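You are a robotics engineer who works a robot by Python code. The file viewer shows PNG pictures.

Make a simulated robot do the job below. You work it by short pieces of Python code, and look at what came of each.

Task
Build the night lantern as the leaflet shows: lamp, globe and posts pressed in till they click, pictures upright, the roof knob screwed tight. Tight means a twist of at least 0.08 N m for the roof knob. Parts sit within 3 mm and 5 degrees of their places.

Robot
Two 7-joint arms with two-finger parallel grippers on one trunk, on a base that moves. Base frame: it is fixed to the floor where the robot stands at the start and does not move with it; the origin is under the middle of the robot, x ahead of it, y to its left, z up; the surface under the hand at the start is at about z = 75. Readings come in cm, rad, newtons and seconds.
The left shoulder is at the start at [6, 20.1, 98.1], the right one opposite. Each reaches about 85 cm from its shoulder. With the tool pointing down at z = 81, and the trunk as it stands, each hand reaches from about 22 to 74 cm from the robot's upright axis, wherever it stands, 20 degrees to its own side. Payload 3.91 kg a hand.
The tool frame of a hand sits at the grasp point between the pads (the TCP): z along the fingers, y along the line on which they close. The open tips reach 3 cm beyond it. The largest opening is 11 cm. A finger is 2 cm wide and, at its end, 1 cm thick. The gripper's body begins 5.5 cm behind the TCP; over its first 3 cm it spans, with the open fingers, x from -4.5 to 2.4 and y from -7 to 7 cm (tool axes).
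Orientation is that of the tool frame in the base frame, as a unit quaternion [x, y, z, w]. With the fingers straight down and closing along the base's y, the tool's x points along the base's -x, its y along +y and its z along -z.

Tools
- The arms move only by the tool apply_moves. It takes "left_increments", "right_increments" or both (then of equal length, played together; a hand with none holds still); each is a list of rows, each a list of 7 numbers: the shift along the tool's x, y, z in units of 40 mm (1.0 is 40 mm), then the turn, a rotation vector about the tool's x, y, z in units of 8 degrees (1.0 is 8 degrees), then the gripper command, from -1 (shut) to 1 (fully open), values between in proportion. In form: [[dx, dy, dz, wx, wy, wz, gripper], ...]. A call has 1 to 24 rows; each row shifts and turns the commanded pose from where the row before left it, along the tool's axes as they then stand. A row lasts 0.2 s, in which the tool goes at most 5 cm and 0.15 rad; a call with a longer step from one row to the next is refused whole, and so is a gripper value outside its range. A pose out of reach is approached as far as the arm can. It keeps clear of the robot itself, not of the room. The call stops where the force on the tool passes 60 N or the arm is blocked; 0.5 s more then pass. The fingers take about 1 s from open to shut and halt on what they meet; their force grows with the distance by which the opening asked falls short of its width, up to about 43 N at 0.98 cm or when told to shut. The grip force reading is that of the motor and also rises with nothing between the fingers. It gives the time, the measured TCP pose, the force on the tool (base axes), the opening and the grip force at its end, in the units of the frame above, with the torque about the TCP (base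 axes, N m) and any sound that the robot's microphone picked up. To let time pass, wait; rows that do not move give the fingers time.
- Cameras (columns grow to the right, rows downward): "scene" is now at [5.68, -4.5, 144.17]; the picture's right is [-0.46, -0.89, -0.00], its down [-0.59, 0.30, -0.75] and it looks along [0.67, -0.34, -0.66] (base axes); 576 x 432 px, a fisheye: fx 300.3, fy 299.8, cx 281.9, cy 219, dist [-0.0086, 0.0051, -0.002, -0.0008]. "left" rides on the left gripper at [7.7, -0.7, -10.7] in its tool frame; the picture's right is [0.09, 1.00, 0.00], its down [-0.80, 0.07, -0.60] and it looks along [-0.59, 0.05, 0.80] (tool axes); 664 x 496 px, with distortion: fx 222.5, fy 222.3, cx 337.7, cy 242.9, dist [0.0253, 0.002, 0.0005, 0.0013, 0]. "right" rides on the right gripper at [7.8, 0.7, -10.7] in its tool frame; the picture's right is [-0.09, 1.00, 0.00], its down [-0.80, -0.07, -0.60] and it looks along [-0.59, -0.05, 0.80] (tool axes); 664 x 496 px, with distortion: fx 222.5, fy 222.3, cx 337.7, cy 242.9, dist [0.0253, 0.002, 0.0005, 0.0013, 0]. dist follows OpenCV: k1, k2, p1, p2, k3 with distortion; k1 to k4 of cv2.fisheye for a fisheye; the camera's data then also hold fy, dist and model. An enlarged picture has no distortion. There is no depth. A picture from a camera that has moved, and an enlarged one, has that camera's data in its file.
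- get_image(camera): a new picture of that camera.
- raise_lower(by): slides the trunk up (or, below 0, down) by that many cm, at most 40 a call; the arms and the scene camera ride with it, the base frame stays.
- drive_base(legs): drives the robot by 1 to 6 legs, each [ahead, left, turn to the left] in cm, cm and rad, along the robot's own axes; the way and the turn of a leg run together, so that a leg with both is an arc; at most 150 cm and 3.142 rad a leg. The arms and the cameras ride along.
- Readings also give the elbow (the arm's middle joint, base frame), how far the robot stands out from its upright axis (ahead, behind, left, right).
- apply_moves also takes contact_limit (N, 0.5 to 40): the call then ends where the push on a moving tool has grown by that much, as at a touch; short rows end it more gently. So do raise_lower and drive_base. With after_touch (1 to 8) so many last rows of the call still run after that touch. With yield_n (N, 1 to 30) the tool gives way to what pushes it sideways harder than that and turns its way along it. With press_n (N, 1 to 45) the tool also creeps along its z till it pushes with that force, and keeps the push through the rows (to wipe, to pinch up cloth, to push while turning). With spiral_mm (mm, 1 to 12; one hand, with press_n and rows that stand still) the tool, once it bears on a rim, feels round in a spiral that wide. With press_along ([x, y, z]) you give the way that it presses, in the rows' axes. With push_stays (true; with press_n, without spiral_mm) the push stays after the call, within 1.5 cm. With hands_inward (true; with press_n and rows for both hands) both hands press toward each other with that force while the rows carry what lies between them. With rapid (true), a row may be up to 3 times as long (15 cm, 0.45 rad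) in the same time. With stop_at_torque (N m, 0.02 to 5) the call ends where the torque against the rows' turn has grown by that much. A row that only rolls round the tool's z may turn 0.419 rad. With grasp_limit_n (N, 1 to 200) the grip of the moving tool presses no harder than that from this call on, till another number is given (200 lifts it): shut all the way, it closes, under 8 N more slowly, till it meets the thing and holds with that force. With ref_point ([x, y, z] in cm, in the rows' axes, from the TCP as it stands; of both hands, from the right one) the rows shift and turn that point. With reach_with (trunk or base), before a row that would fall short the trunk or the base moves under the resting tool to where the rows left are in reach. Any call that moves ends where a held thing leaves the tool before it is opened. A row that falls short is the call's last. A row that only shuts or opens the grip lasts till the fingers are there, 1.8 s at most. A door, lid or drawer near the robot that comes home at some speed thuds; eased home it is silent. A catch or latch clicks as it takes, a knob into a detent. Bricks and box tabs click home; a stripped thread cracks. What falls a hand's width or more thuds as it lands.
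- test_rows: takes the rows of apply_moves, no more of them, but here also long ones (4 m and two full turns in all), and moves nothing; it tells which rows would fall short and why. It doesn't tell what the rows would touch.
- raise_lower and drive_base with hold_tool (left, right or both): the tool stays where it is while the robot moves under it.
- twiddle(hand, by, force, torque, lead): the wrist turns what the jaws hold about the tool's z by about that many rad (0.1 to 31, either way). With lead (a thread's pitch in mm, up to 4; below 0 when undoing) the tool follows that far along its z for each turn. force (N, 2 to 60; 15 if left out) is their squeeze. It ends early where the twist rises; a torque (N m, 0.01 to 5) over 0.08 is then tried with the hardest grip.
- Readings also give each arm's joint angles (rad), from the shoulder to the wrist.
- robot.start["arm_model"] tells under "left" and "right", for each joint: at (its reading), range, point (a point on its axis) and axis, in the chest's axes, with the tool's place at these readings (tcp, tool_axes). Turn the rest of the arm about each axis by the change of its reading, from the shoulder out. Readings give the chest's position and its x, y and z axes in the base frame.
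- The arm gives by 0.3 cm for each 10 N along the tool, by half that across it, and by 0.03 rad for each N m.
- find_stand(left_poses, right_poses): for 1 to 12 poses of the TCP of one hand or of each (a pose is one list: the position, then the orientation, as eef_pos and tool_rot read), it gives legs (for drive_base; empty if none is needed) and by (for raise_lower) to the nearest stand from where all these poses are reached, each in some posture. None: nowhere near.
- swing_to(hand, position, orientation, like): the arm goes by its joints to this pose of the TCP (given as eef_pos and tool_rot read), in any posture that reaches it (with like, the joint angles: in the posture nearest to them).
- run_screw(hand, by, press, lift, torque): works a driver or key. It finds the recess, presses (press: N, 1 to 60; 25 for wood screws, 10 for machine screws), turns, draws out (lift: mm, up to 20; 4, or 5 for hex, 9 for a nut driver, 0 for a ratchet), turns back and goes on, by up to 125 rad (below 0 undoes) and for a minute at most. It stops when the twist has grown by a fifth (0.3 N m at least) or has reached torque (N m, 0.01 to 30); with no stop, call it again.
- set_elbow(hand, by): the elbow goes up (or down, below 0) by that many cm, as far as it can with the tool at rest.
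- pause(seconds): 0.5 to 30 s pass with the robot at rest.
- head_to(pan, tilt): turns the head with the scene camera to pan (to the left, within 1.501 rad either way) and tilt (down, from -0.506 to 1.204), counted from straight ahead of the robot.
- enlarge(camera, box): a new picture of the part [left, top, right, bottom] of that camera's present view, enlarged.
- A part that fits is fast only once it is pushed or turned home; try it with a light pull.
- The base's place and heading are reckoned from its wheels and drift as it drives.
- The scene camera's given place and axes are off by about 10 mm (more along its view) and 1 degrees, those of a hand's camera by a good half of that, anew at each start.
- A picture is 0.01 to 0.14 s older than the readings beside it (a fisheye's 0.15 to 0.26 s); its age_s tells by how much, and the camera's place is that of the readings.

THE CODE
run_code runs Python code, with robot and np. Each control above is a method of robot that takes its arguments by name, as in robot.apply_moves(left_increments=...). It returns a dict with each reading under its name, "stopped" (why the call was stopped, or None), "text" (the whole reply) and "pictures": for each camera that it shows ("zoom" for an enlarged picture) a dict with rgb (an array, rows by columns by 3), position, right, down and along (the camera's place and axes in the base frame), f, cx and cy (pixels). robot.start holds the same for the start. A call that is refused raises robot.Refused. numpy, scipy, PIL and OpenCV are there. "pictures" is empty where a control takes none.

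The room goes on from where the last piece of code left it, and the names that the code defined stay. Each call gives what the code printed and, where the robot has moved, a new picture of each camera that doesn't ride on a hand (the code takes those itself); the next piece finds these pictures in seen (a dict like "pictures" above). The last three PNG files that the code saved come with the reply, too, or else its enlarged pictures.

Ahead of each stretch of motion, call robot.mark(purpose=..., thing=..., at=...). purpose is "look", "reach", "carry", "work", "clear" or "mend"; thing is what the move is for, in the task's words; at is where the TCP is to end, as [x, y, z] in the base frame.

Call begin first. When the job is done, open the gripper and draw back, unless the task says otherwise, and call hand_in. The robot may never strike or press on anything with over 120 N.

Request:
begin()

```text
The code runs in /workdir/runs/start0.
time: 0.0
left_eef_pos: [44.52, -3.04, 101.43]
left_tool_rot: [-0.001, 1.0, -0.001, 0.0]
left_force: [-0.7, 0.5, 0.9]
left_moment: [0.01, 0.0, -0.01]
left_gripper_width: 11.01
left_grip_force: 0.0
left_joint angles: [-0.71, 0.635, -0.077, 1.351, -0.237, 1.375, 0.714]
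left_elbow: [21.31, 16.96, 128.07]
right_eef_pos: [31.6, -37.82, 106.63]
right_tool_rot: [0.0, 1.0, 0.0, -0.001]
right_force: [0.1, 0.3, 0.4]
right_moment: [-0.03, 0.01, 0.01]
right_gripper_width: 11.0
right_grip_force: 0.0
right_joint angles: [0.276, -0.145, 0.023, 1.721, -0.337, 1.48, -0.237]
right_elbow: [1.31, -30.38, 130.05]
trunk travel left (down, up): [-42.5, 16.5]
robot x, y, heading: [-0.15, 0.08, -0.001]
stands out: [49.8, 28.7, 29.8, 44.8]
chest position: [0.13, -0.01, 98.05]
chest axes: [[1.0, 0.0, -0.0013], [0.0, 1.0, 0.0009], [0.0013, -0.0009, 1.0]]
head pan, tilt: [-0.475, 0.721]
at 0 s; pictures: scene
```

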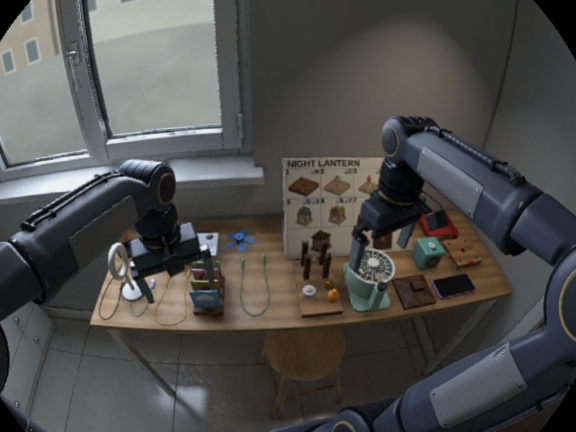

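```python
print(robot.start.keys())
from PIL import Image
def save(p,name):
    Image.fromarray(p['rgb'].astype(np.uint8)).save(name)
r=robot.enlarge(camera='scene',box=[275,150,395,260]); save(r['pictures']['zoom'],'a.png')
print(r['text']); print({k:v for k,v in r['pictures']['zoom'].items() if k!='rgb'}, r['pictures']['zoom']['rgb'].shape)
r=robot.enlarge(camera='scene',box=[280,225,400,325]); save(r['pictures']['zoom'],'b.png')
r=robot.enlarge(camera='scene',box=[380,200,510,320]); save(r['pictures']['zoom'],'c.png')
```

```text
dict_keys(['stopped', 'text', 'time', 'left_eef_pos', 'left_tool_rot', 'left_force', 'left_moment', 'left_gripper_width', 'left_grip_force', 'left_joint angles', 'left_elbow', 'right_eef_pos', 'right_tool_rot', 'right_force', 'right_moment', 'right_gripper_width', 'right_grip_force', 'right_joint angles', 'right_elbow', 'trunk travel left (down, up)', 'robot x, y, heading', 'stands out', 'chest position', 'chest axes', 'head pan, tilt', 'pictures', 'arm_model'])
4.49 times; it has an f, cx and cy of its own
{'position': array([  5.68,  -4.5 , 144.17]), 'right': array([-4.573e-01, -8.893e-01, -2.000e-04]), 'down': array([-0.5876,  0.3023, -0.7506]), 'along': array([ 0.6676, -0.3431, -0.6608]), 'f': 1348.6, 'cx': 31.1, 'cy': 356.5, 'age_s': 0.244} (576, 576, 3)
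at 0 s; pictures: a.png, b.png, c.png
```

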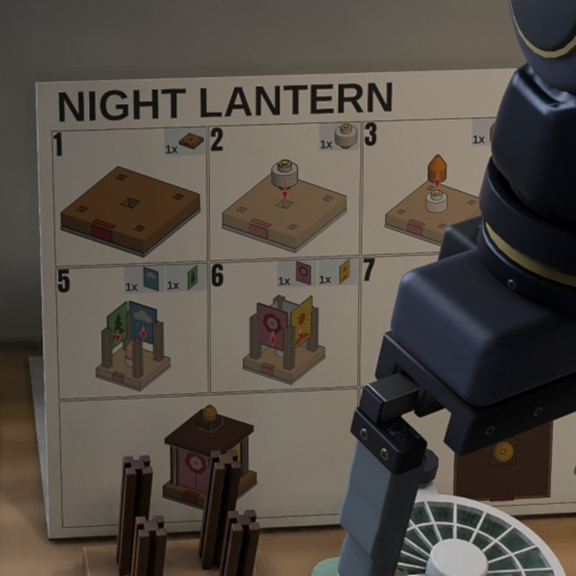

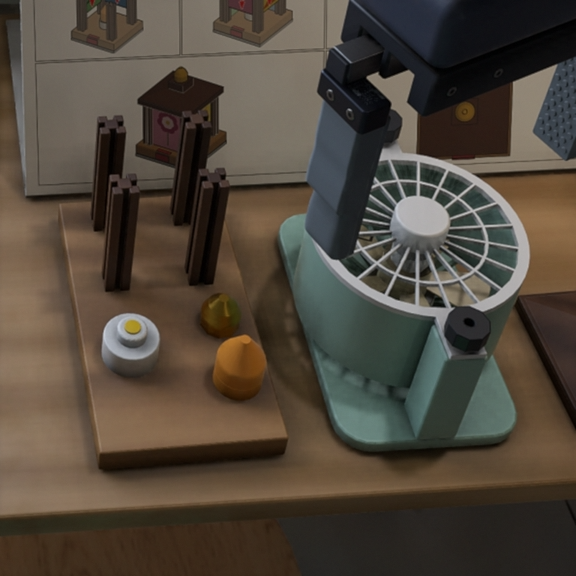

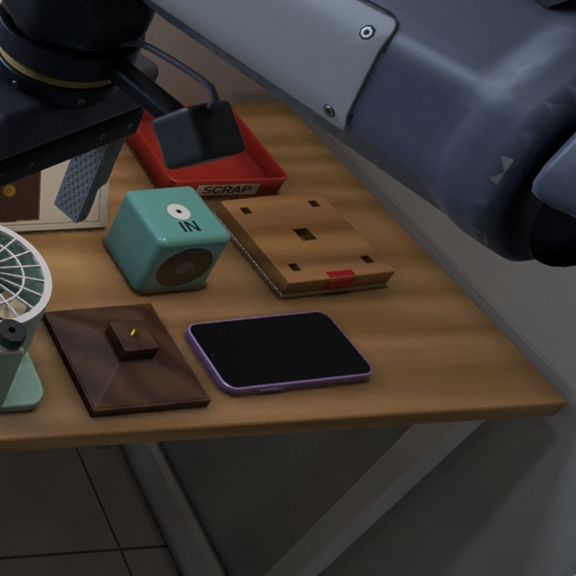

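```python
r=robot.enlarge(camera='scene',box=[160,215,280,325]); save(r['pictures']['zoom'],'a.png')
L=robot.get_image(camera='left'); save(L['pictures']['left'],'b.png')
R=robot.get_image(camera='right'); save(R['pictures']['right'],'c.png')
print({k:v for k,v in R['pictures']['right'].items() if k!='rgb'})
print({k:v for k,v in robot.start['pictures']['scene'].items() if k!='rgb'})
print(robot.start['arm_model'])
```

```text
{'position': array([ 23.82, -37.18, 117.25]), 'right': array([0.0878, 0.9961, 0.0015]), 'down': array([ 0.801 , -0.0714,  0.5943]), 'along': array([ 0.5921, -0.051 , -0.8043]), 'f': 222.5, 'cx': 337.7, 'cy': 242.9, 'fy': 222.3, 'dist': array([0.0253, 0.002 , 0.0005, 0.0013, 0.    ]), 'model': 'radial', 'age_s': 0.016}
{'position': array([  5.68,  -4.5 , 144.17]), 'right': array([-4.573e-01, -8.893e-01, -2.000e-04]), 'down': array([-0.5876,  0.3023, -0.7506]), 'along': array([ 0.6676, -0.3431, -0.6608]), 'f': 300.3, 'cx': 281.9, 'cy': 219.0, 'fy': 299.8, 'dist': array([-0.0086,  0.0051, -0.002 , -0.0008]), 'model': 'fisheye', 'age_s': 0.244}
{'left': {'at': [-0.71017, 0.6353, -0.07749, 1.35123, -0.23684, 1.37584, 0.71471], 'range': [[-2.25147, 2.25147], [-1.46608, 2.05949], [-2.56563, 2.56563], [0.03491, 2.6529], [-2.86234, 2.86234], [-2.00713, 2.00713], [-3.00197, 3.00197]], 'point': [[5.89, 14.7, -15.1], [5.87, 20.23, 0.01], [10.42, 19.35, 9.03], [21.04, 17.3, 30.07], [28.44, 10.88, 28.16], [44.17, -2.77, 24.09], [44.18, -2.77, 17.09]], 'axis': [[-0.0012, 0.3438, 0.9391], [0.6523, 0.712, -0.2598], [-0.4488, 0.0867, -0.8894], [0.6031, 0.7638, -0.2299], [-0.7413, 0.6431, 0.1918], [0.6554, 0.7553, 0.0003], [-0.0017, 0.001, 1.0]], 'slides': [False, False, False, False, False, False, False], 'tcp': [44.21, -2.79, 3.59], 'tool_axes': [[-1.0, 0.0, -0.0017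], [0.0, 1.0, -0.001], [0.0017, -0.001, -1.0]]}, 'right': {'at': [0.27663, -0.14504, 0.02304, 1.72037, -0.33615, 1.47986, -0.23754], 'range': [[-2.25147, 2.25147], [-1.46608, 2.05949], [-2.56563, 2.56563], [0.03491, 2.6529], [-2.86234, 2.86234], [-2.00713, 2.00713], [-3.00197, 3.00197]], 'point': [[5.89, -14.55, -15.08], [5.87, -20.05, 0.05], [4.45, -23.11, 9.61], [1.13, -30.24, 31.93], [10.79, -32.58, 31.04], [31.33, -37.55, 29.15], [31.34, -37.55, 22.15]], 'axis': [[0.0012, 0.342, -0.9397], [0.2727, 0.904, 0.3294], [-0.1403, -0.3013, 0.9431], [0.2507, 0.9107, 0.3283], [0.9681, -0.2344, -0.0889], [0.2353, 0.9719, -0.0002], [0.0017, -0.0006, -1.0]], 'slides': [False, False, False, False, False, False, False], 'tcp': [31.37, -37.56, 8.65], 'tool_axes': [[-1.0, 0.0, -0.0017], [0.0, 1.0, -0.0006], [0.0017, -0.0006, -1.0]]}}
at 0 s; pictures: a.png, b.png, c.png
```

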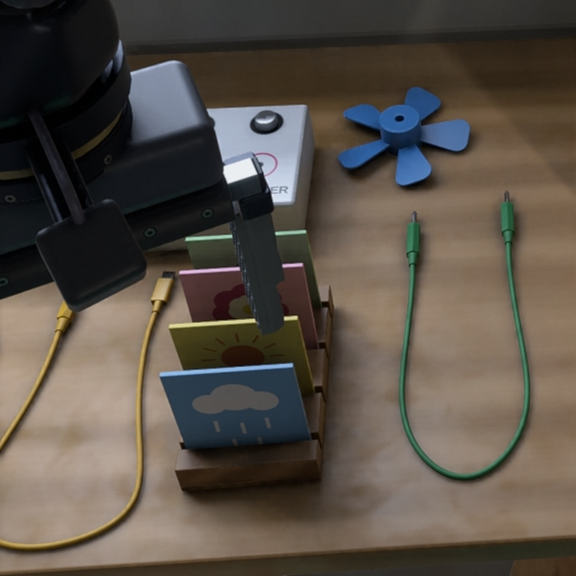

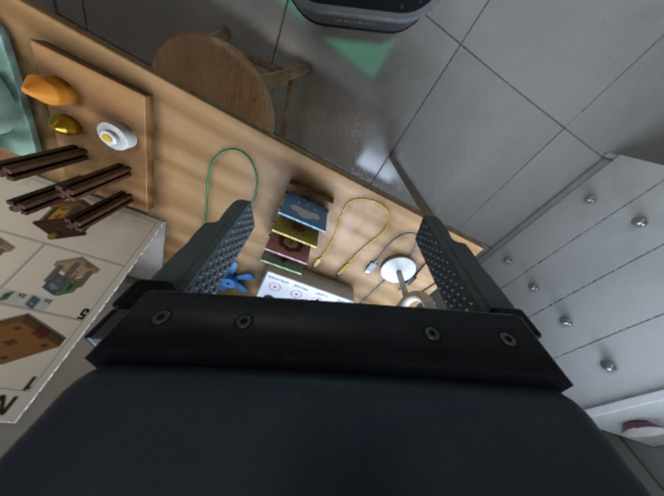

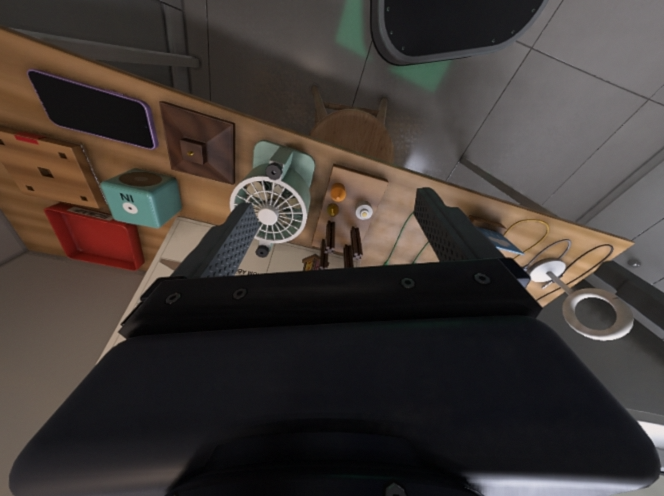

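```python
import cv2
from scipy.spatial.transform import Rotation as Rot
np.set_printoptions(precision=2,suppress=True,linewidth=150)
def ray(p,u,v):
    f=p['f']; fy=p.get('fy',f)
    K=np.array([[f,0,p['cx']],[0,fy,p['cy']],[0,0,1.]])
    m=p.get('model')
    if m=='fisheye':
        x,y=cv2.fisheye.undistortPoints(np.array([[[u,v]]],float),K,np.array(p['dist'],float))[0,0]
    elif m=='radial':
        x,y=cv2.undistortPointsIter(np.array([[[u,v]]],float),K,np.array(p['dist'],float),None,None,(3,100,1e-9))[0,0]
    else:
        x,y=(u-p['cx'])/f,(v-p['cy'])/fy
    d=x*np.array(p['right'])+y*np.array(p['down'])+np.array(p['along'])
    return np.array(p['position'],float),d/np.linalg.norm(d)
def onz(p,u,v,z):
    o,d=ray(p,u,v); return o+d*(z-o[2])/d[2]
def proj(p,X):
    X=np.atleast_2d(np.array(X,float))-np.array(p['position'])
    c=np.stack([X@np.array(p['right']),X@np.array(p['down']),X@np.array(p['along'])],1)
    f=p['f']; fy=p.get('fy',f)
    K=np.array([[f,0,p['cx']],[0,fy,p['cy']],[0,0,1.]])
    m=p.get('model')
    if m=='fisheye':
        return cv2.fisheye.projectPoints(c[None],np.zeros(3),np.zeros(3),K,np.array(p['dist'],float))[0][0]
    d=np.array(p['dist'],float) if m=='radial' else np.zeros(5)
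    return cv2.projectPoints(c,np.zeros(3),np.zeros(3),K,d)[0][:,0]
def tri(obs):
    A=np.zeros((3,3));b=np.zeros(3);rs=[]
    for p,u,v in obs:
        o,d=ray(p,u,v);M=np.eye(3)-np.outer(d,d);A+=M;b+=M@o;rs.append((o,M))
    X=np.linalg.solve(A,b)
    return X,np.array([np.linalg.norm(M@(X-o)) for o,M in rs])
S0=robot.start['pictures']['scene']; R0=R['pictures']['right']; L0=L['pictures']['left']
for n,(u,v) in dict(tl=(90,323),tm=(280,328),tr=(513,292),far=(280,215),far2=(455,210),base=(462,253),roof=(413,291),tray=(320,300),rack=(208,300),leafl=(286,260),stool=(305,355)).items():
    print(n,onz(S0,u,v,75))
print(tri([(S0,309,289),(R0,365,212),(L0,104,136)]))
print(tri([(S0,375,266),(R0,266,216)]))
zb=robot.enlarge(camera='scene',box=[335,150,435,260])['pictures']['zoom']; save(zb,'a.png')
zb=robot.enlarge(camera='left',box=[0,140,200,440])['pictures']['zoom']; save(zb,'b.png')
zb=robot.enlarge(camera='right',box=[0,60,250,280])['pictures']['zoom']; save(zb,'c.png')
```

```text
tl [60.42 29.69 75.  ]
tm [ 38.32 -20.72  75.  ]
tr [  7.43 -92.11  75.  ]
far [ 77.78 -40.8   75.  ]
far2 [  48.05 -106.11   75.  ]
base [ 30.8  -88.09  75.  ]
roof [ 29.43 -60.    75.  ]
tray [ 40.98 -34.33  75.  ]
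rack [54.72 -6.72 75.  ]
leafl [ 58.22 -32.9   75.  ]
stool [ 28.69 -22.59  75.  ]
(array([ 45.18, -33.44,  78.42]), array([1.63, 0.25, 1.4 ]))
(array([ 41.65, -52.07,  80.68]), array([1.46, 1.46]))
at 0 s; pictures: a.png, b.png, c.png
```

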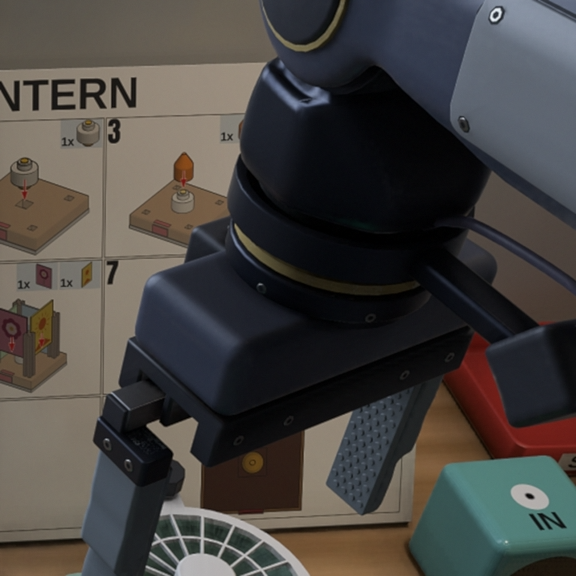

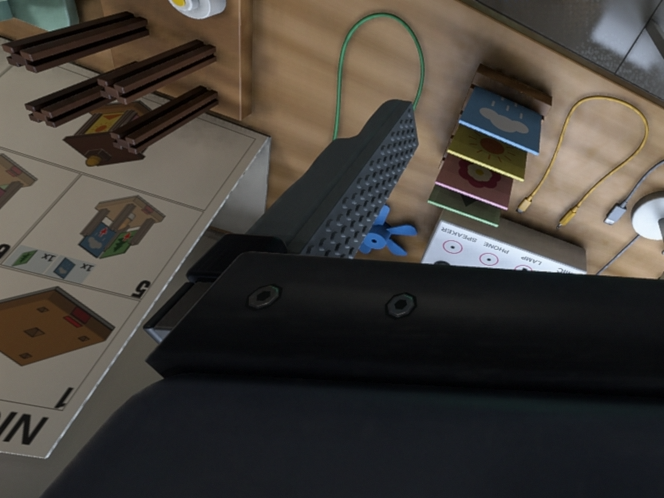

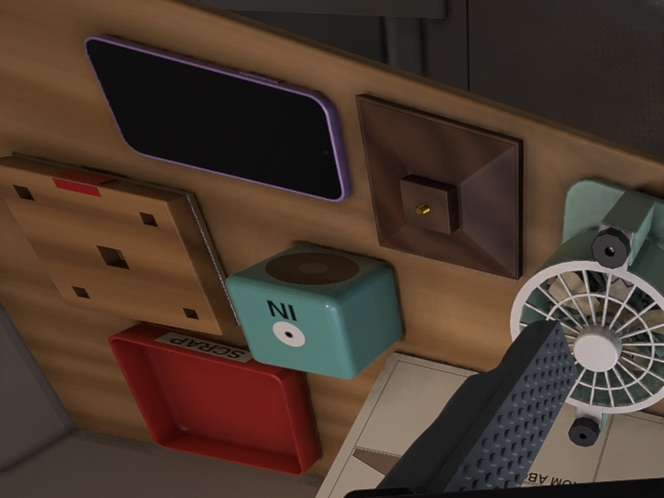

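```python
th=-0.41
nn=np.array([np.cos(th),np.sin(th),0]); tt=np.array([-np.sin(th),np.cos(th),0])
def NT(X): X=np.array(X); return np.array([X@nn,X@tt,X[2]])
def XY(n,t,z): return n*nn+t*tt+np.array([0,0,z])
for u,v in [(275,417),(340,398)]: print('foot S',NT(onz(S0,u,v,0)))
for u,v in [(314,87),(385,98)]: print('foot R',NT(onz(R0,u,v,0)))
for u,v in [(222,30),(308,68)]: print('foot L',NT(onz(L0,u,v,0)))
for z in (44,47):
  for u,v in [(265,347),(305,381),(346,345)]: print('seat',z,NT(onz(S0,u,v,z)))
  for u,v in [(311,135),(350,108),(394,150)]: print('seatR',z,NT(onz(R0,u,v,z)))
for z in (5,15,25):
  print(z,[onz(R0,u,v,z) for u,v in [(372,10),(380,50),(410,64),(500,45),(540,10)]])
  print(z,[onz(L0,u,v,z) for u,v in [(295,5),(320,25),(380,32),(425,10)]])
for u,v in [(175,395),(432,365)]: print('tableleg',NT(onz(S0,u,v,0)))
zb=robot.enlarge(camera='scene',box=[220,300,420,432])['pictures']['zoom']; save(zb,'a.png')
zb=robot.enlarge(camera='right',box=[270,0,560,200])['pictures']['zoom']; save(zb,'b.png')
zb=robot.enlarge(camera='scene',box=[280,160,355,235])['pictures']['zoom']; save(zb,'c.png')
```

```text
foot S [34.34 -0.46  0.  ]
foot S [ 40.91 -31.5    0.  ]
foot R [ 43.21 -33.     0.  ]
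foot R [37.19 -2.44  0.  ]
foot L [ 43.79 -31.78   0.  ]
foot L [38.34 -0.38  0.  ]
seat 44 [52.15  1.24 44.  ]
seat 44 [ 38.12 -11.6   44.  ]
seat 44 [ 50.34 -27.81  44.  ]
seatR 44 [ 52.29 -27.74  44.  ]
seatR 44 [ 42.16 -19.05  44.  ]
seatR 44 [48.3  -2.16 44.  ]
seat 47 [50.79  1.15 47.  ]
seat 47 [ 37.19 -11.31  47.  ]
seat 47 [ 49.04 -27.04  47.  ]
seatR 47 [ 51.65 -27.62  47.  ]
seatR 47 [ 41.93 -19.28  47.  ]
seatR 47 [47.82 -3.07 47.  ]
5 [array([  7.  , -23.66,   5.  ]), array([ 17.53, -20.51,   5.  ]), array([22.71, -8.79,  5.  ]), array([20.79, 23.51,  5.  ]), array([13.28, 33.56,  5.  ])]
5 [array([ 19.6 , -19.44,   5.  ]), array([ 23.41, -11.06,   5.  ]), array([23.33,  9.8 ,  5.  ]), array([17.13, 23.55,  5.  ])]
15 [array([  8.5 , -24.87,  15.  ]), array([ 18.09, -22.  ,  15.  ]), array([ 22.81, -11.32,  15.  ]), array([21.06, 18.1 , 15.  ]), array([14.22, 27.25, 15.  ])]
15 [array([ 21.18, -17.98,  15.  ]), array([ 24.64, -10.38,  15.  ]), array([24.57,  8.54, 15.  ]), array([18.95, 21.01, 15.  ])]
25 [array([ 10.  , -26.07,  25.  ]), array([ 18.65, -23.48,  25.  ]), array([ 22.91, -13.85,  25.  ]), array([21.33, 12.69, 25.  ]), array([15.16, 20.95, 25.  ])]
25 [array([ 22.77, -16.52,  25.  ]), array([25.87, -9.7 , 25.  ]), array([25.81,  7.27, 25.  ]), array([20.77, 18.47, 25.  ])]
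tableleg [44.9  47.57  0.  ]
tableleg [ 49.14 -83.67   0.  ]
at 0 s; pictures: a.png, b.png, c.png
```

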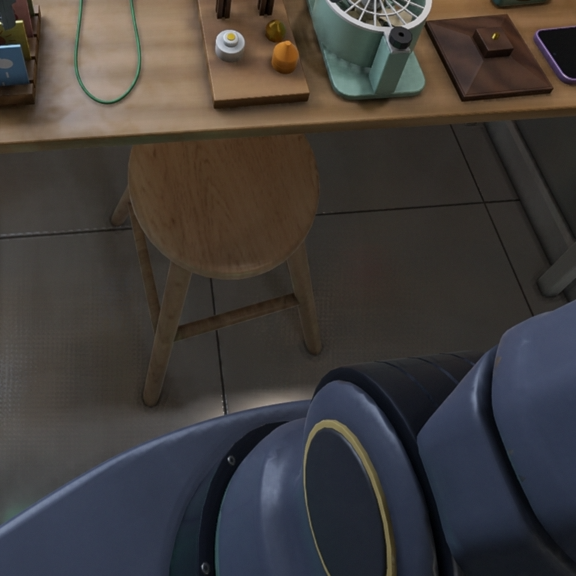

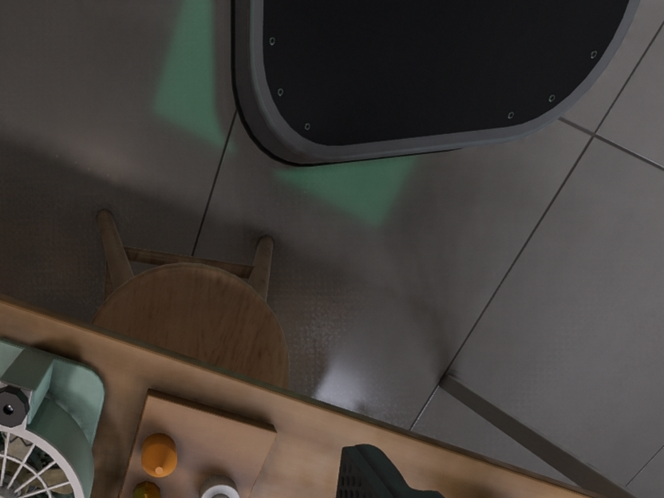

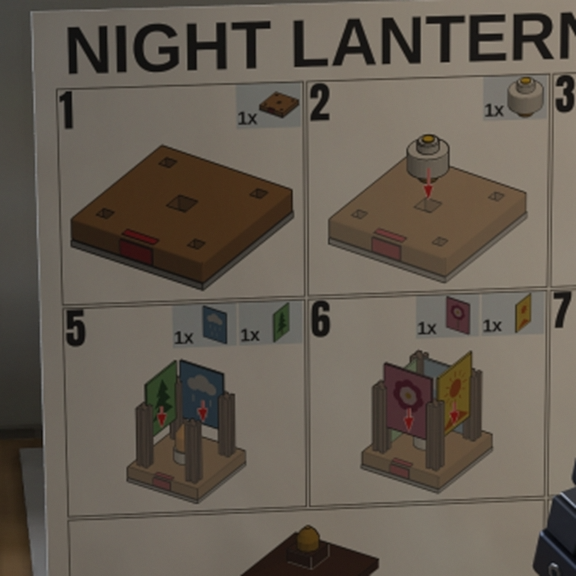

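```python
def Z(cam,box,name=None):
    p=robot.enlarge(camera=cam,box=[int(round(b)) for b in box])['pictures']['zoom']
    if name: save(p,name)
    return p
s_base=Z('scene',[430,220,502,292],'a.png')
r_base=Z('right',[0,110,130,230],'b.png')
l_rack=Z('left',[245,170,360,285],'c.png')
```

```text
at 0 s; pictures: a.png, b.png, c.png
```

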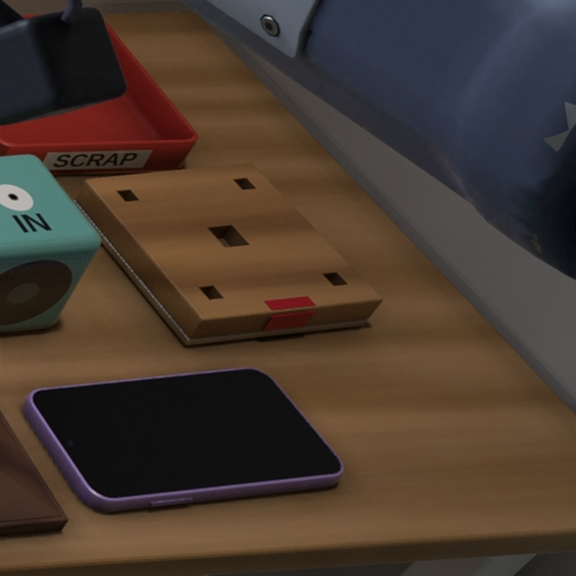

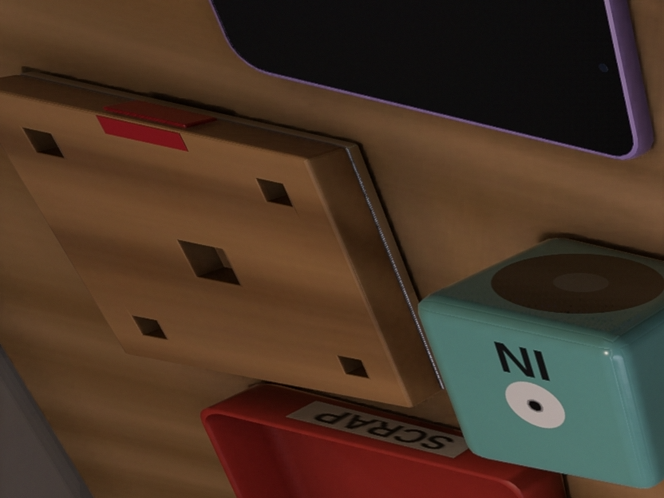

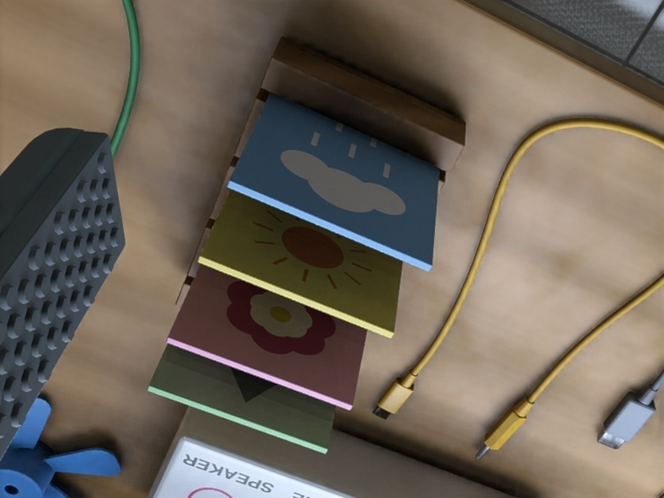

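```python
s_rack=Z('scene',[172,250,244,322],'a.png')
r_tray=Z('right',[300,160,410,275],'b.png')
l_tray=Z('left',[0,30,170,240],'c.png')
```

```text
at 0 s; pictures: a.png, b.png, c.png
```

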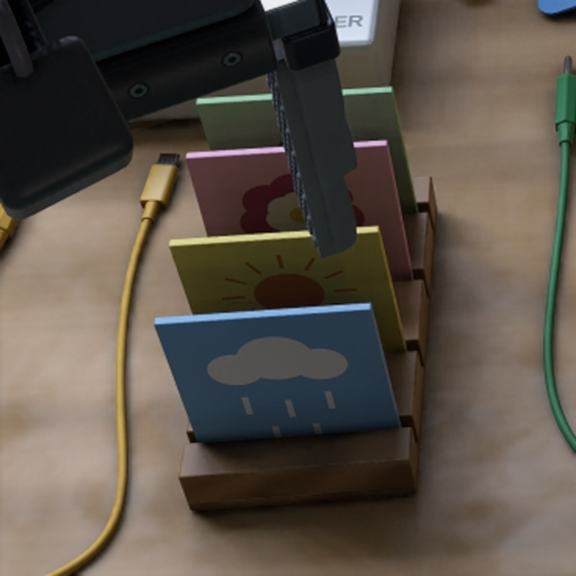

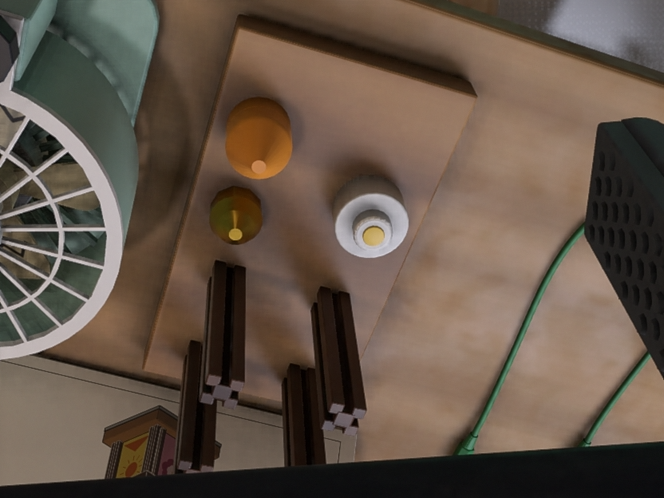

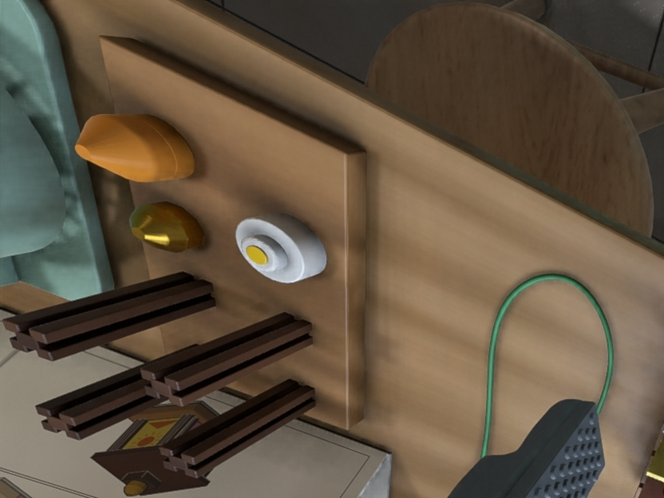

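```python
def T(name,obs):
    X,e=tri(obs); print(name,X,'NT',NT(X),e); return X
T('lamp top',[(r_tray,373,236),(l_tray,256,254)])
T('globe top',[(r_tray,259,166),(l_tray,79,148)])
T('knob top',[(r_tray,235,235),(l_tray,134,226)])
T('postFR top',[(r_tray,220,394),(l_tray,27,339)])
T('postFL top',[(r_tray,343,420),(l_tray,162,386)])
T('boardFL',[(r_tray,476,97),(l_tray,347,153)])
T('boardFR',[(r_tray,238,29),(l_tray,101,37)])
for nm,a,b in [('blueL',(156,320),(431,266)),('blueR',(371,306),(230,186)),('yelL',(170,242),(394,334)),('yelR',(378,229),(200,260)),('pinkL',(188,154),(351,406)),('pinkR',(387,143),(168,341)),('grL',(197,101),(327,450)),('grR',(391,89),(149,388))]:
    T(nm,[(s_rack,*a),(l_rack,*b)])
for nm,a,b in [('c',(228,236),(209,262)),('FL',(211,292),(274,192)),('FR',(335,279),(43,142)),('BL',(128,195),(353,367)),('BR',(245,184),(149,327))]:
    T(nm,[(s_base,*a),(r_base,*b)]); print('   ',NT(onz(r_base,*b,77.3)),NT(onz(s_base,*a,77.3)))
```

```text
lamp top [ 45.89 -33.9   79.15] NT [ 55.6  -12.79  79.15] [0.35 0.35]
globe top [ 41.27 -38.65  80.67] NT [ 53.25 -19.    80.67] [0.29 0.29]
knob top [ 45.18 -40.05  79.02] NT [ 57.4  -18.72  79.02] [0.19 0.19]
postFR top [ 49.06 -40.97  85.77] NT [ 61.33 -18.01  85.77] [0.31 0.31]
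postFL top [ 51.05 -35.89  85.73] NT [ 61.13 -12.56  85.73] [0.37 0.37]
boardFL [ 40.91 -28.99  76.18] NT [ 49.07 -10.28  76.18] [0.28 0.28]
boardFR [ 36.92 -39.15  76.34] NT [ 49.46 -21.18  76.34] [0.24 0.24]
blueL [65.95 -3.15 67.63] NT [61.74 23.4  67.63] [0.96 0.96]
blueR [ 52.97 -10.36  81.71] NT [52.71 11.61 81.71] [1.34 1.34]
yelL [61.48 -4.62 78.61] NT [58.23 20.27 78.61] [1.27 1.27]
yelR [ 53.9  -11.03  84.76] NT [53.83 11.37 84.76] [1.35 1.35]
pinkL [ 45.89  -5.04 100.56] NT [ 44.1   13.67 100.56] [1.06 1.06]
pinkR [ 54.81 -11.73  87.92] NT [54.94 11.09 87.92] [1.3 1.3]
grL [ 46.07  -5.47 101.76] NT [ 44.44  13.34 101.76] [0.83 0.83]
grR [ 55.65 -12.21  89.37] NT [55.9  10.99 89.37] [1.19 1.19]
c [  35.97 -104.12   64.41] NT [ 74.5  -81.15  64.41] [1.13 1.13]
    [ 66.18 -68.41  77.3 ] [ 62.5  -67.25  77.3 ]
FL [  33.45 -100.28   62.36] NT [ 70.65 -78.63  62.36] [0.86 0.86]
    [ 61.9  -64.76  77.3 ] [ 58.39 -63.73  77.3 ]
FR [  29.08 -103.78   67.07] NT [ 68.04 -83.58  67.07] [1.13 1.13]
    [ 62.54 -72.75  77.3 ] [ 58.86 -71.56  77.3 ]
BL [  45.13 -109.34   57.58] NT [ 84.98 -82.29  57.58] [1.13 1.13]
    [ 69.88 -64.08  77.3 ] [ 66.18 -63.03  77.3 ]
BR [  37.79 -105.7    67.85] NT [ 76.79 -81.88  67.85] [1.35 1.35]
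    [ 70.51 -72.09  77.3 ] [ 66.61 -70.85  77.3 ]
at 0 s; pictures: none, as the robot has not moved
```

```python
from scipy.optimize import least_squares
AM=robot.start['arm_model']
def fk(side,q):
    m=AM[side]; Rm=np.eye(3); p=np.zeros(3); pts=[]
    for i in range(7):
        a=np.array(m['axis'][i]); a=a/np.linalg.norm(a); c=np.array(m['point'][i])
        pts.append(Rm@c+p)
        Ri=Rot.from_rotvec(a*(q[i]-m['at'][i])).as_matrix()
        p=Rm@(c-Ri@c)+p; Rm=Rm@Ri
    return Rm@np.array(m['tcp'])+p, Rm@np.array(m['tool_axes']).T, np.array(pts)
def Rdown(psi_deg):  # psi: where the hand camera looks, in the desk's frame
    a=th+np.radians(psi_deg)
    x=-np.array([np.cos(a),np.sin(a),0]); z=np.array([0,0,-1.]); return np.stack([x,np.cross(z,x),z],1)
def ik(side,P,Rt,stand,q0=None):
    cx,cy,h,cz=stand; Rb=Rot.from_euler('z',h).as_matrix()
    Pl=Rb.T@(P-np.array([cx,cy,cz])); Rl=Rb.T@Rt
    m=AM[side]; q0=np.array(m['at']) if q0 is None else q0; rg=np.array(m['range'])
    def f(q):
        p,Rr,_=fk(side,q); return np.r_[p-Pl,30*Rot.from_matrix(Rr.T@Rl).as_rotvec(),0.05*(q-q0)]
    s=least_squares(f,np.clip(q0,rg[:,0]+.01,rg[:,1]-.01),bounds=(rg[:,0],rg[:,1]))
    pts=fk(side,s.x)[2]
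    return s.x,np.linalg.norm(s.fun[:6]),NT(Rb@pts[3]+np.array([cx,cy,cz])),np.linalg.norm(pts[5]-pts[1])
tg=dict(lamp=(55.6,-12.8,80,0),postfar=(66.5,-12.5,96,0),BR=(69.5,-72,98,0),BRlow=(69.5,-72,87,0),cen=(65,-68,81,0),back=(69.5,-68,98,-90),back2=(69.5,-68,98,90),right=(65,-72,98,0),green=(64,15.5,84,90),greenhi=(64,15.5,95,90),roof=(52,-43.5,80,0))
for (cn,ct,hd,cz) in [(8,-22,45,106),(7,-19,35,106),(8,-22,45,98)]:
    c=XY(cn,ct,0); st=(c[0],c[1],th+np.radians(hd),cz); print(cn,ct,hd,cz)
    for k,(n,t,z,ps) in tg.items():
        q,e,el,d=ik('right',XY(n,t,z),Rdown(ps),st); print('  ',k,q,round(e,2),el,round(d,1))
for z in (82,83,84): print(z,[NT(onz(l_rack,*b,z))[:2] for b in [(431,266),(230,186),(327,450),(149,388)]],[NT(onz(s_rack,*b,z))[:2] for b in [(156,320),(371,306),(197,101),(391,89)]])
```

```text
8 -22 45 106
   lamp [-0.12  0.78 -0.46  1.99 -0.07  0.36  0.65] 0.0 [ 46.87 -19.37 129.72] 35.5
   postfar [ 0.12  0.5  -0.16  1.58 -0.31  1.    0.69] 0.0 [ 46.17 -29.2  133.27] 45.9
   BR [ 1.49  0.64 -0.07  0.78  0.04  1.37 -0.76] 0.0 [ 47.35 -50.89 124.62] 60.1
   BRlow [ 1.51  0.78 -0.03  0.88  0.01  1.14 -0.75] 0.0 [ 48.81 -52.66 120.59] 58.8
   cen [ 1.5   0.72 -0.05  1.24  0.03  0.84 -0.77] 0.0 [ 48.27 -51.92 122.35] 53.0
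   back [ 1.27  0.56 -0.38  0.97  0.2   1.29  0.78] 0.0 [ 48.47 -46.59 127.03] 57.6
   back2 [ 1.52  0.54  0.11  0.97 -0.1   1.29 -2.21] 0.0 [ 45.53 -50.05 127.24] 57.6
   right [ 1.5   0.52 -0.16  1.    0.1   1.27 -0.85] 0.0 [ 45.44 -49.53 127.76] 57.0
   green [-0.07  1.28  0.09  0.74 -0.47  1.2  -0.5 ] 0.0 [ 50.07 -10.03 115.8 ] 60.7
   greenhi [-0.13  1.15  0.1   0.67 -0.44  1.41 -0.52] 0.0 [ 48.69 -11.22 120.52] 61.4
   roof [ 1.02  0.41 -0.22  2.23 -0.21  0.18 -0.23] 0.0 [ 46.5  -42.24 131.18] 28.7
7 -19 35 106
   lamp [-0.18  0.84 -0.39  1.89 -0.15  0.43  0.67] 0.0 [ 45.5  -20.78 128.92] 38.0
   postfar [ 0.02  0.62 -0.12  1.46 -0.32  1.06  0.65] 0.0 [ 44.92 -28.99 131.86] 48.6
   BR [ 1.29  0.76 -0.    0.58 -0.1   1.47 -0.68] 0.0 [ 45.44 -52.37 121.55] 62.3
   BRlow [ 1.31  0.87  0.01  0.7  -0.1   1.23 -0.68] 0.0 [ 46.56 -53.57 117.86] 61.1
   cen [ 1.3   0.78 -0.03  1.11 -0.08  0.91 -0.67] 0.0 [ 45.65 -52.79 120.67] 55.2
   back [ 1.1   0.66 -0.29  0.8   0.09  1.36  0.87] 0.0 [ 46.11 -48.39 124.93] 59.8
   back2 [ 1.3   0.65  0.16  0.8  -0.23  1.37 -2.14] 0.0 [ 43.66 -51.64 124.63] 59.8
   right [ 1.31  0.61 -0.08  0.86 -0.03  1.33 -0.75] 0.0 [ 42.86 -51.27 125.83] 59.1
   green [-0.2   1.42  0.1   0.54 -0.46  1.29 -0.58] 0.0 [ 47.47  -9.51 113.15] 62.6
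   greenhi [-0.27  1.3   0.1   0.46 -0.43  1.5  -0.61] 0.0 [ 46.22 -10.05 117.6 ] 63.3
   roof [ 0.78  0.47 -0.26  2.14 -0.28  0.26 -0.13] 0.0 [ 44.02 -42.5  130.64] 31.4
8 -22 45 98
   lamp [-0.08  0.52 -0.31  2.   -0.34  0.61  0.88] 0.0 [ 44.27 -26.47 126.15] 35.1
   postfar [ 0.11  0.4  -0.09  1.47 -0.33  1.23  0.7 ] 0.0 [ 43.92 -31.35 126.91] 48.3
   BR [ 1.51  0.61 -0.05  0.58  0.02  1.6  -0.75] 0.0 [ 46.72 -50.7  117.5 ] 62.3
   BRlow [ 1.5   0.67 -0.07  0.82  0.03  1.3  -0.76] 0.0 [ 47.72 -51.26 115.8 ] 59.6
   cen [ 1.45  0.57 -0.14  1.24  0.08  0.99 -0.8 ] 0.0 [ 46.78 -49.36 118.64] 52.9
   back [ 1.29  0.5  -0.36  0.81  0.17  1.51  0.8 ] 0.0 [ 47.11 -46.37 120.53] 59.8
   back2 [ 1.49  0.49  0.07  0.81 -0.08  1.5  -2.23] 0.0 [ 44.94 -48.9  120.67] 59.8
   right [ 1.5   0.47 -0.18  0.85  0.1   1.48 -0.85] 0.0 [ 44.46 -48.67 121.22] 59.3
   green [-0.11  1.17  0.1   0.71 -0.45  1.34 -0.51] 0.0 [ 49.13 -11.02 111.51] 61.0
   greenhi [-0.18  1.12  0.09  0.48 -0.42  1.62 -0.56] 0.0 [ 47.34 -10.83 113.92] 63.1
   roof [ 0.81  0.13 -0.38  2.25 -0.19  0.46 -0.25] 0.0 [ 38.61 -40.15 128.48] 28.2
82 [array([53.66, 19.02]), array([54.03, 11.21]), array([64.42, 19.35]), array([64.65, 11.48])] [array([50.85, 19.18]), array([50.95, 11.81]), array([60.69, 19.39]), array([60.8 , 12.06])]
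83 [array([53.05, 18.76]), array([53.41, 11.21]), array([63.45, 19.08]), array([63.67, 11.47])] [array([50.15, 18.84]), array([50.24, 11.59]), array([59.82, 19.04]), array([59.94, 11.83])]
84 [array([52.44, 18.5 ]), array([52.78, 11.2 ]), array([62.48, 18.81]), array([62.7 , 11.46])] [array([49.44, 18.51]), array([49.53, 11.37]), array([58.96, 18.7 ]), array([59.07, 11.61])]
at 0 s; pictures: none, as the robot has not moved
```

```python
robot.mark(purpose='reach',thing='lamp',at=[41.9,-47.0,113.6])
r=robot.raise_lower(by=7); 
r=robot.drive_base(legs=[[-5.7,-22.9,0.375]]); print(r['text'])
```

```text
time: 3.5
left_eef_pos: [41.29, -10.45, 108.57]
left_tool_rot: [-0.189, 0.982, 0.0, -0.001]
left_force: [-0.1, -0.7, -0.3]
left_moment: [0.02, -0.01, 0.01]
left_gripper_width: 11.01
left_grip_force: 0.0
left_joint angles: [-0.712, 0.637, -0.08, 1.349, -0.236, 1.377, 0.712]
left_elbow: [11.96, -0.44, 135.05]
right_eef_pos: [42.23, -47.61, 113.47]
right_tool_rot: [-0.19, 0.982, 0.002, -0.001]
right_force: [0.3, 0.9, -0.2]
right_moment: [0.0, -0.02, 0.01]
right_gripper_width: 11.0
right_grip_force: 0.0
right_joint angles: [0.271, -0.145, 0.016, 1.719, -0.337, 1.48, -0.237]
right_elbow: [11.3, -51.99, 136.98]
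trunk travel left (down, up): [-49.5, 9.5]
robot x, y, heading: [-1.33, -24.12, 0.385]
stands out: [49.8, 28.7, 29.8, 44.8]
chest position: [-1.01, -24.26, 105.15]
chest axes: [[0.9284, 0.3716, -0.0013], [-0.3716, 0.9284, 0.0012], [0.0016, -0.0006, 1.0]]
head pan, tilt: [-0.475, 0.721]
at 4 s; pictures: scene
```

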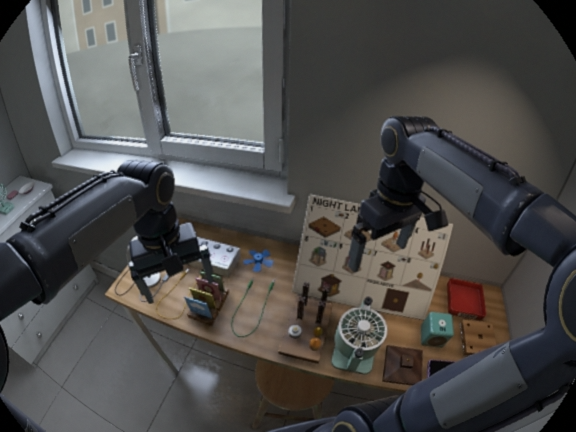

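```python
last=r
S1=seen['scene']
z1=Z('scene',[375,225,455,305],'a.png')
z2=Z('scene',[295,245,440,330],'b.png')
R1=robot.get_image(camera='right')['pictures']['right']; save(R1,'c.png')
```

```text
at 4 s; pictures: a.png, b.png, c.png
```

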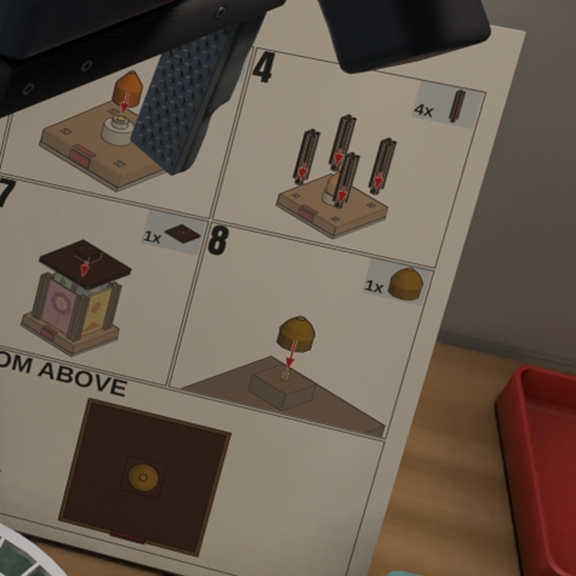

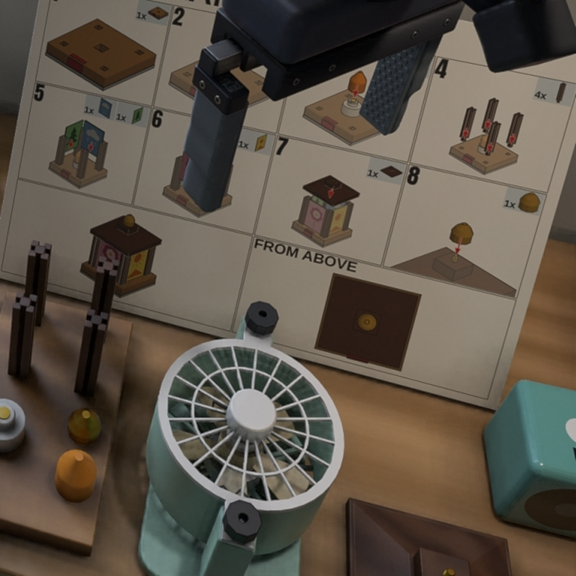

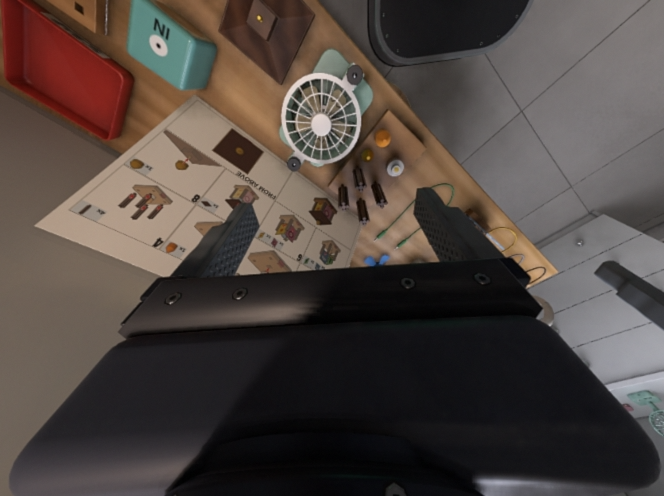

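```python
r1_tray=Z('right',[320,105,430,230],'a.png')
r1_fan=Z('right',[260,45,390,180],'b.png')
s1_tray=Z('scene',[272,278,392,378],'c.png')
```

```text
at 4 s; pictures: a.png, b.png, c.png
```

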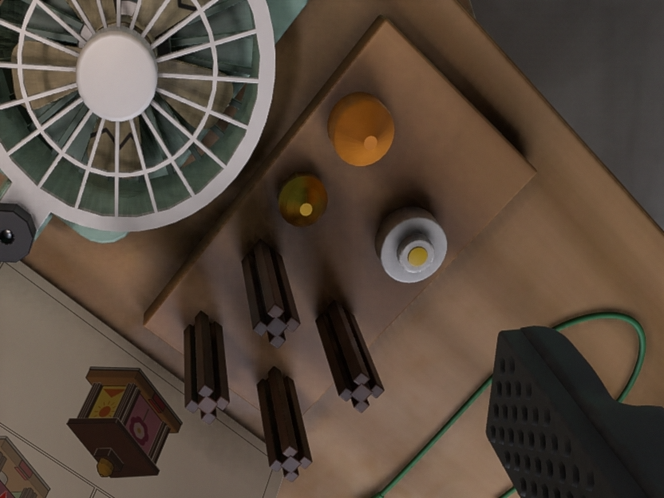

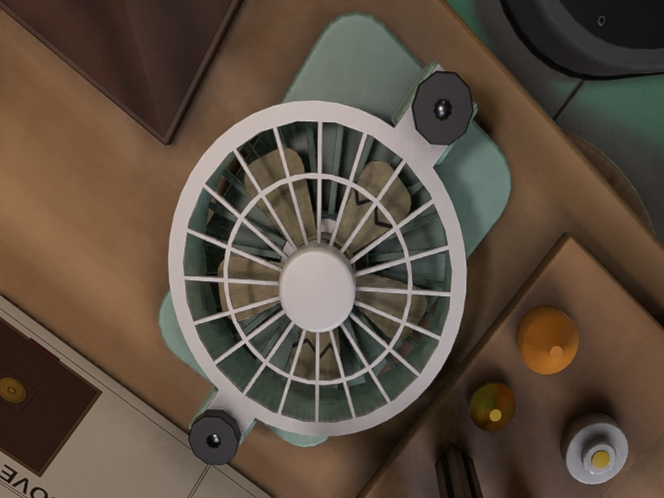

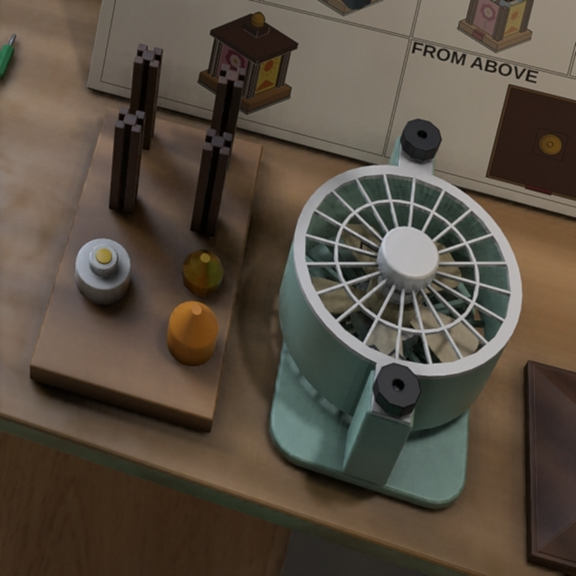

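```python
T('lamp top',[(r1_tray,417,256),(s1_tray,103,256)])
T('lamp top R0R1',[(r1_tray,417,256),(r_tray,373,236)])
T('globe top',[(r1_tray,370,143),(s1_tray,196,310)])
T('knob top',[(r1_tray,306,209),(s1_tray,205,258)])
T('pFR',[(r1_tray,277,327),(s1_tray,217,141)])
T('pFL',[(r1_tray,362,393),(s1_tray,129,120)])
T('pBR',[(r1_tray,208,405),(s1_tray,232,75)])
T('pBL',[(r1_tray,291,465),(s1_tray,149,54)])
T('fanknobF',[(r1_fan,442,107),(s1_tray,398,386)])
T('fanknobB',[(r1_fan,213,439),(s1_tray,422,134)])
T('fanhub',[(r1_fan,317,290),(s1_tray,408,253)])
T('boardFR',[(r1_tray,384,18),(s1_tray,213,417)])
T('boardFL',[(r1_tray,537,174),(s1_tray,31,366)])
T('boardBR',[(r1_tray,144,322),(s1_tray,262,146)])
T('leaf TR',[(R1,35,226),(z1,526,31)])
T('leaf BR',[(R1,196,95),(z2,497,412)])
print(NT(last['right_eef_pos']),NT(last['left_eef_pos']))
```

```text
lamp top [ 45.8  -33.41  75.02] NT [ 55.32 -12.39  75.02] [0.76 0.76]
lamp top R0R1 [ 45.81 -33.91  78.34] NT [ 55.53 -12.84  78.34] [0.2 0.2]
globe top [ 41.12 -38.52  76.12] NT [ 53.06 -18.94  76.12] [0.74 0.74]
knob top [ 45.37 -40.05  74.34] NT [ 57.57 -18.65  74.34] [0.78 0.78]
pFR [ 49.19 -40.95  82.14] NT [ 61.43 -17.95  82.14] [0.82 0.82]
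pFL [ 51.1  -35.61  82.47] NT [ 61.06 -12.29  82.47] [0.84 0.84]
pBR [ 53.98 -42.93  82.39] NT [ 66.62 -17.86  82.39] [0.89 0.89]
pBL [ 55.81 -37.68  82.94] NT [ 66.2  -12.31  82.94] [0.88 0.88]
fanknobF [ 33.3  -47.97  81.07] NT [ 49.66 -30.72  81.07] [0.57 0.57]
fanknobB [ 49.41 -54.75  80.22] NT [ 67.14 -30.52  80.22] [0.74 0.74]
fanhub [ 41.37 -51.29  80.08] NT [ 58.39 -30.55  80.08] [0.64 0.64]
boardFR [ 36.26 -39.08  71.75] NT [ 48.84 -21.39  71.75] [0.59 0.59]
boardFL [ 40.42 -28.17  72.29] NT [48.3  -9.72 72.29] [0.81 0.81]
boardBR [ 55.21 -46.5   71.17] NT [ 69.17 -20.64  71.17] [0.83 0.83]
leaf TR [ 59.39 -81.73  98.97] NT [ 87.05 -51.28  98.97] [1.18 1.18]
leaf BR [ 47.05 -79.93  63.16] NT [ 75.02 -54.55  63.16] [0.31 0.31]
[ 57.71 -26.83 113.47] [ 42.03   6.87 108.57]
at 4 s; pictures: none, as the robot has not moved
```

```python
def pose(side='right',r=None):
    r=r or last
    return np.array(r[side+'_eef_pos'],float),Rot.from_quat(r[side+'_tool_rot']).as_matrix()
def gcmd(w): return float(np.clip(w/5.5-1,-1,1))
G={'right':1.0,'left':1.0}
def rows_from(P0,R0_,pts):
    rows=[];P=P0;Rc=R0_
    for Pn,Rn,g in pts:
        d=Rc.T@(Pn-P)/4.0; w=Rot.from_matrix(Rc.T@Rn).as_rotvec()/np.radians(8)
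        rows.append([*map(float,d),*map(float,w),float(g)]); P=Pn;Rc=Rn
    return rows
def path(P0,R0_,way,R1_,g0,g1,step=3.5,rstep=0.12,n=None,blend=3.0,rot_span=(0,1),g_span=(0,1),ease=0.5):
    # polyline with rounded corners, eased at both ends
    W=[np.array(P0,float)]+[np.array(w,float) for w in way]
    dense=[W[0]]
    for i in range(1,len(W)):
        if i<len(W)-1:
            a=W[i-1]-W[i];b=W[i+1]-W[i];la,lb=np.linalg.norm(a),np.linalg.norm(b)
            rr=min(blend,la*.49,lb*.49); A=W[i]+a/la*rr;B=W[i]+b/lb*rr
            for s in np.linspace(0,1,12): dense.append((1-s)**2*A+2*s*(1-s)*W[i]+s*s*B)
        else: dense.append(W[i])
    dense=np.array(dense); cum=np.r_[0,np.cumsum(np.linalg.norm(np.diff(dense,axis=0),axis=1))]
    rv=Rot.from_matrix(R0_.T@R1_).as_rotvec(); ang=np.linalg.norm(rv)
    k=1+ease*0.5
    if n is None: n=int(max(2,np.ceil(cum[-1]*k/step),np.ceil(ang*k/rstep/(rot_span[1]-rot_span[0]))))
    pts=[]
    for i in range(1,n+1):
        u=i/n; s=(1-ease)*u+ease*(3*u*u-2*u**3)
        P=np.array([np.interp(s*cum[-1],cum,dense[:,j]) for j in range(3)]) if cum[-1]>1e-9 else dense[0]
        sr=np.clip((s-rot_span[0])/(rot_span[1]-rot_span[0]),0,1); sg=np.clip((s-g_span[0])/(g_span[1]-g_span[0]),0,1)
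        pts.append((P,R0_@Rot.from_rotvec(rv*sr).as_matrix(),g0+(g1-g0)*sg))
    return pts
def brief(r,side='right'):
    P,Rm=pose(side,r); a=np.degrees(np.arctan2(-Rm[1,0],-Rm[0,0])-th)
    print('t',r['time'],'NT',NT(P),'psi %.2f'%((a+180)%360-180),'tilt',np.degrees([Rm[:,2]@nn,Rm[:,2]@tt]),'F',NT(r[side+'_force']),'M',r[side+'_moment'],'w',r[side+'_gripper_width'],'gf',r[side+'_grip_force'],'stop',r['stopped'])
    extra=[l for l in r['text'].split('\n') if not any(l.startswith(k) for k in ('time','left_','right_','trunk travel','robot x','stands out','chest','head pan'))]
    if extra: print('   ',extra)
def go(way,R1_=None,w=None,side='right',kw={},tail=0,**pk):
    global last
    P0,R0_=pose(side)
    if R1_ is None: R1_=R0_
    g1=G[side] if w is None else gcmd(w)
    pts=path(P0,R0_,way,R1_,G[side],g1,**pk); rows=rows_from(P0,R0_,pts)+[[0,0,0,0,0,0,g1]]*tail
    for i in range(0,len(rows),24):
        last=robot.apply_moves(**{side+'_increments':rows[i:i+24]},**kw)
        if last['stopped']: break
    G[side]=g1; brief(last,side); return last
VIEWS={}
def snap(name,boxes={},cam='right'):
    p=robot.get_image(camera=cam)['pictures'][cam]
    d=dict(full=p,r=last)
    for k,b in boxes.items(): d[k]=Z(cam,b)
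    VIEWS[name]=d; return d
def boxat(p,X,hw=56,hh=42):
    u,v=proj(p,X)[0]; H,W_=p['rgb'].shape[:2]
    u=np.clip(u,hw,W_-hw); v=np.clip(v,hh,H-hh)
    return [u-hw,v-hh,u+hw,v+hh]
TILES={f't{i}{j}':[110+i*150,j*125,110+i*150+170,j*125+150] for i in range(3) for j in range(2)}
v=snap('v1',dict(TILES,fl=[195,185,285,275],fr=[395,170,485,260]))
robot.mark(purpose='reach',thing='lamp',at=list(map(float,XY(55.5,-12.8,80))))
go([XY(55.5,-12.8,96)],Rdown(1.0),w=8)
v=snap('v2',TILES); save(v['full'],'a.png')
v['z']=Z('right',[260,150,420,280],'b.png')
save(VIEWS['v1']['fl'],'c.png')
```

```text
t 6.4 NT [ 55.45 -12.75  96.18] psi 0.76 tilt [-0.15 -0.38] F [-0.08  0.18  0.2 ] M [-0.02, -0.03, 0.0] w 8.49 gf 0.1 stop None
    ["right joints allow a turn about the tool's z of: [2.094, -4.538]"]
at 6 s; pictures: scene, a.png, b.png, c.png
```

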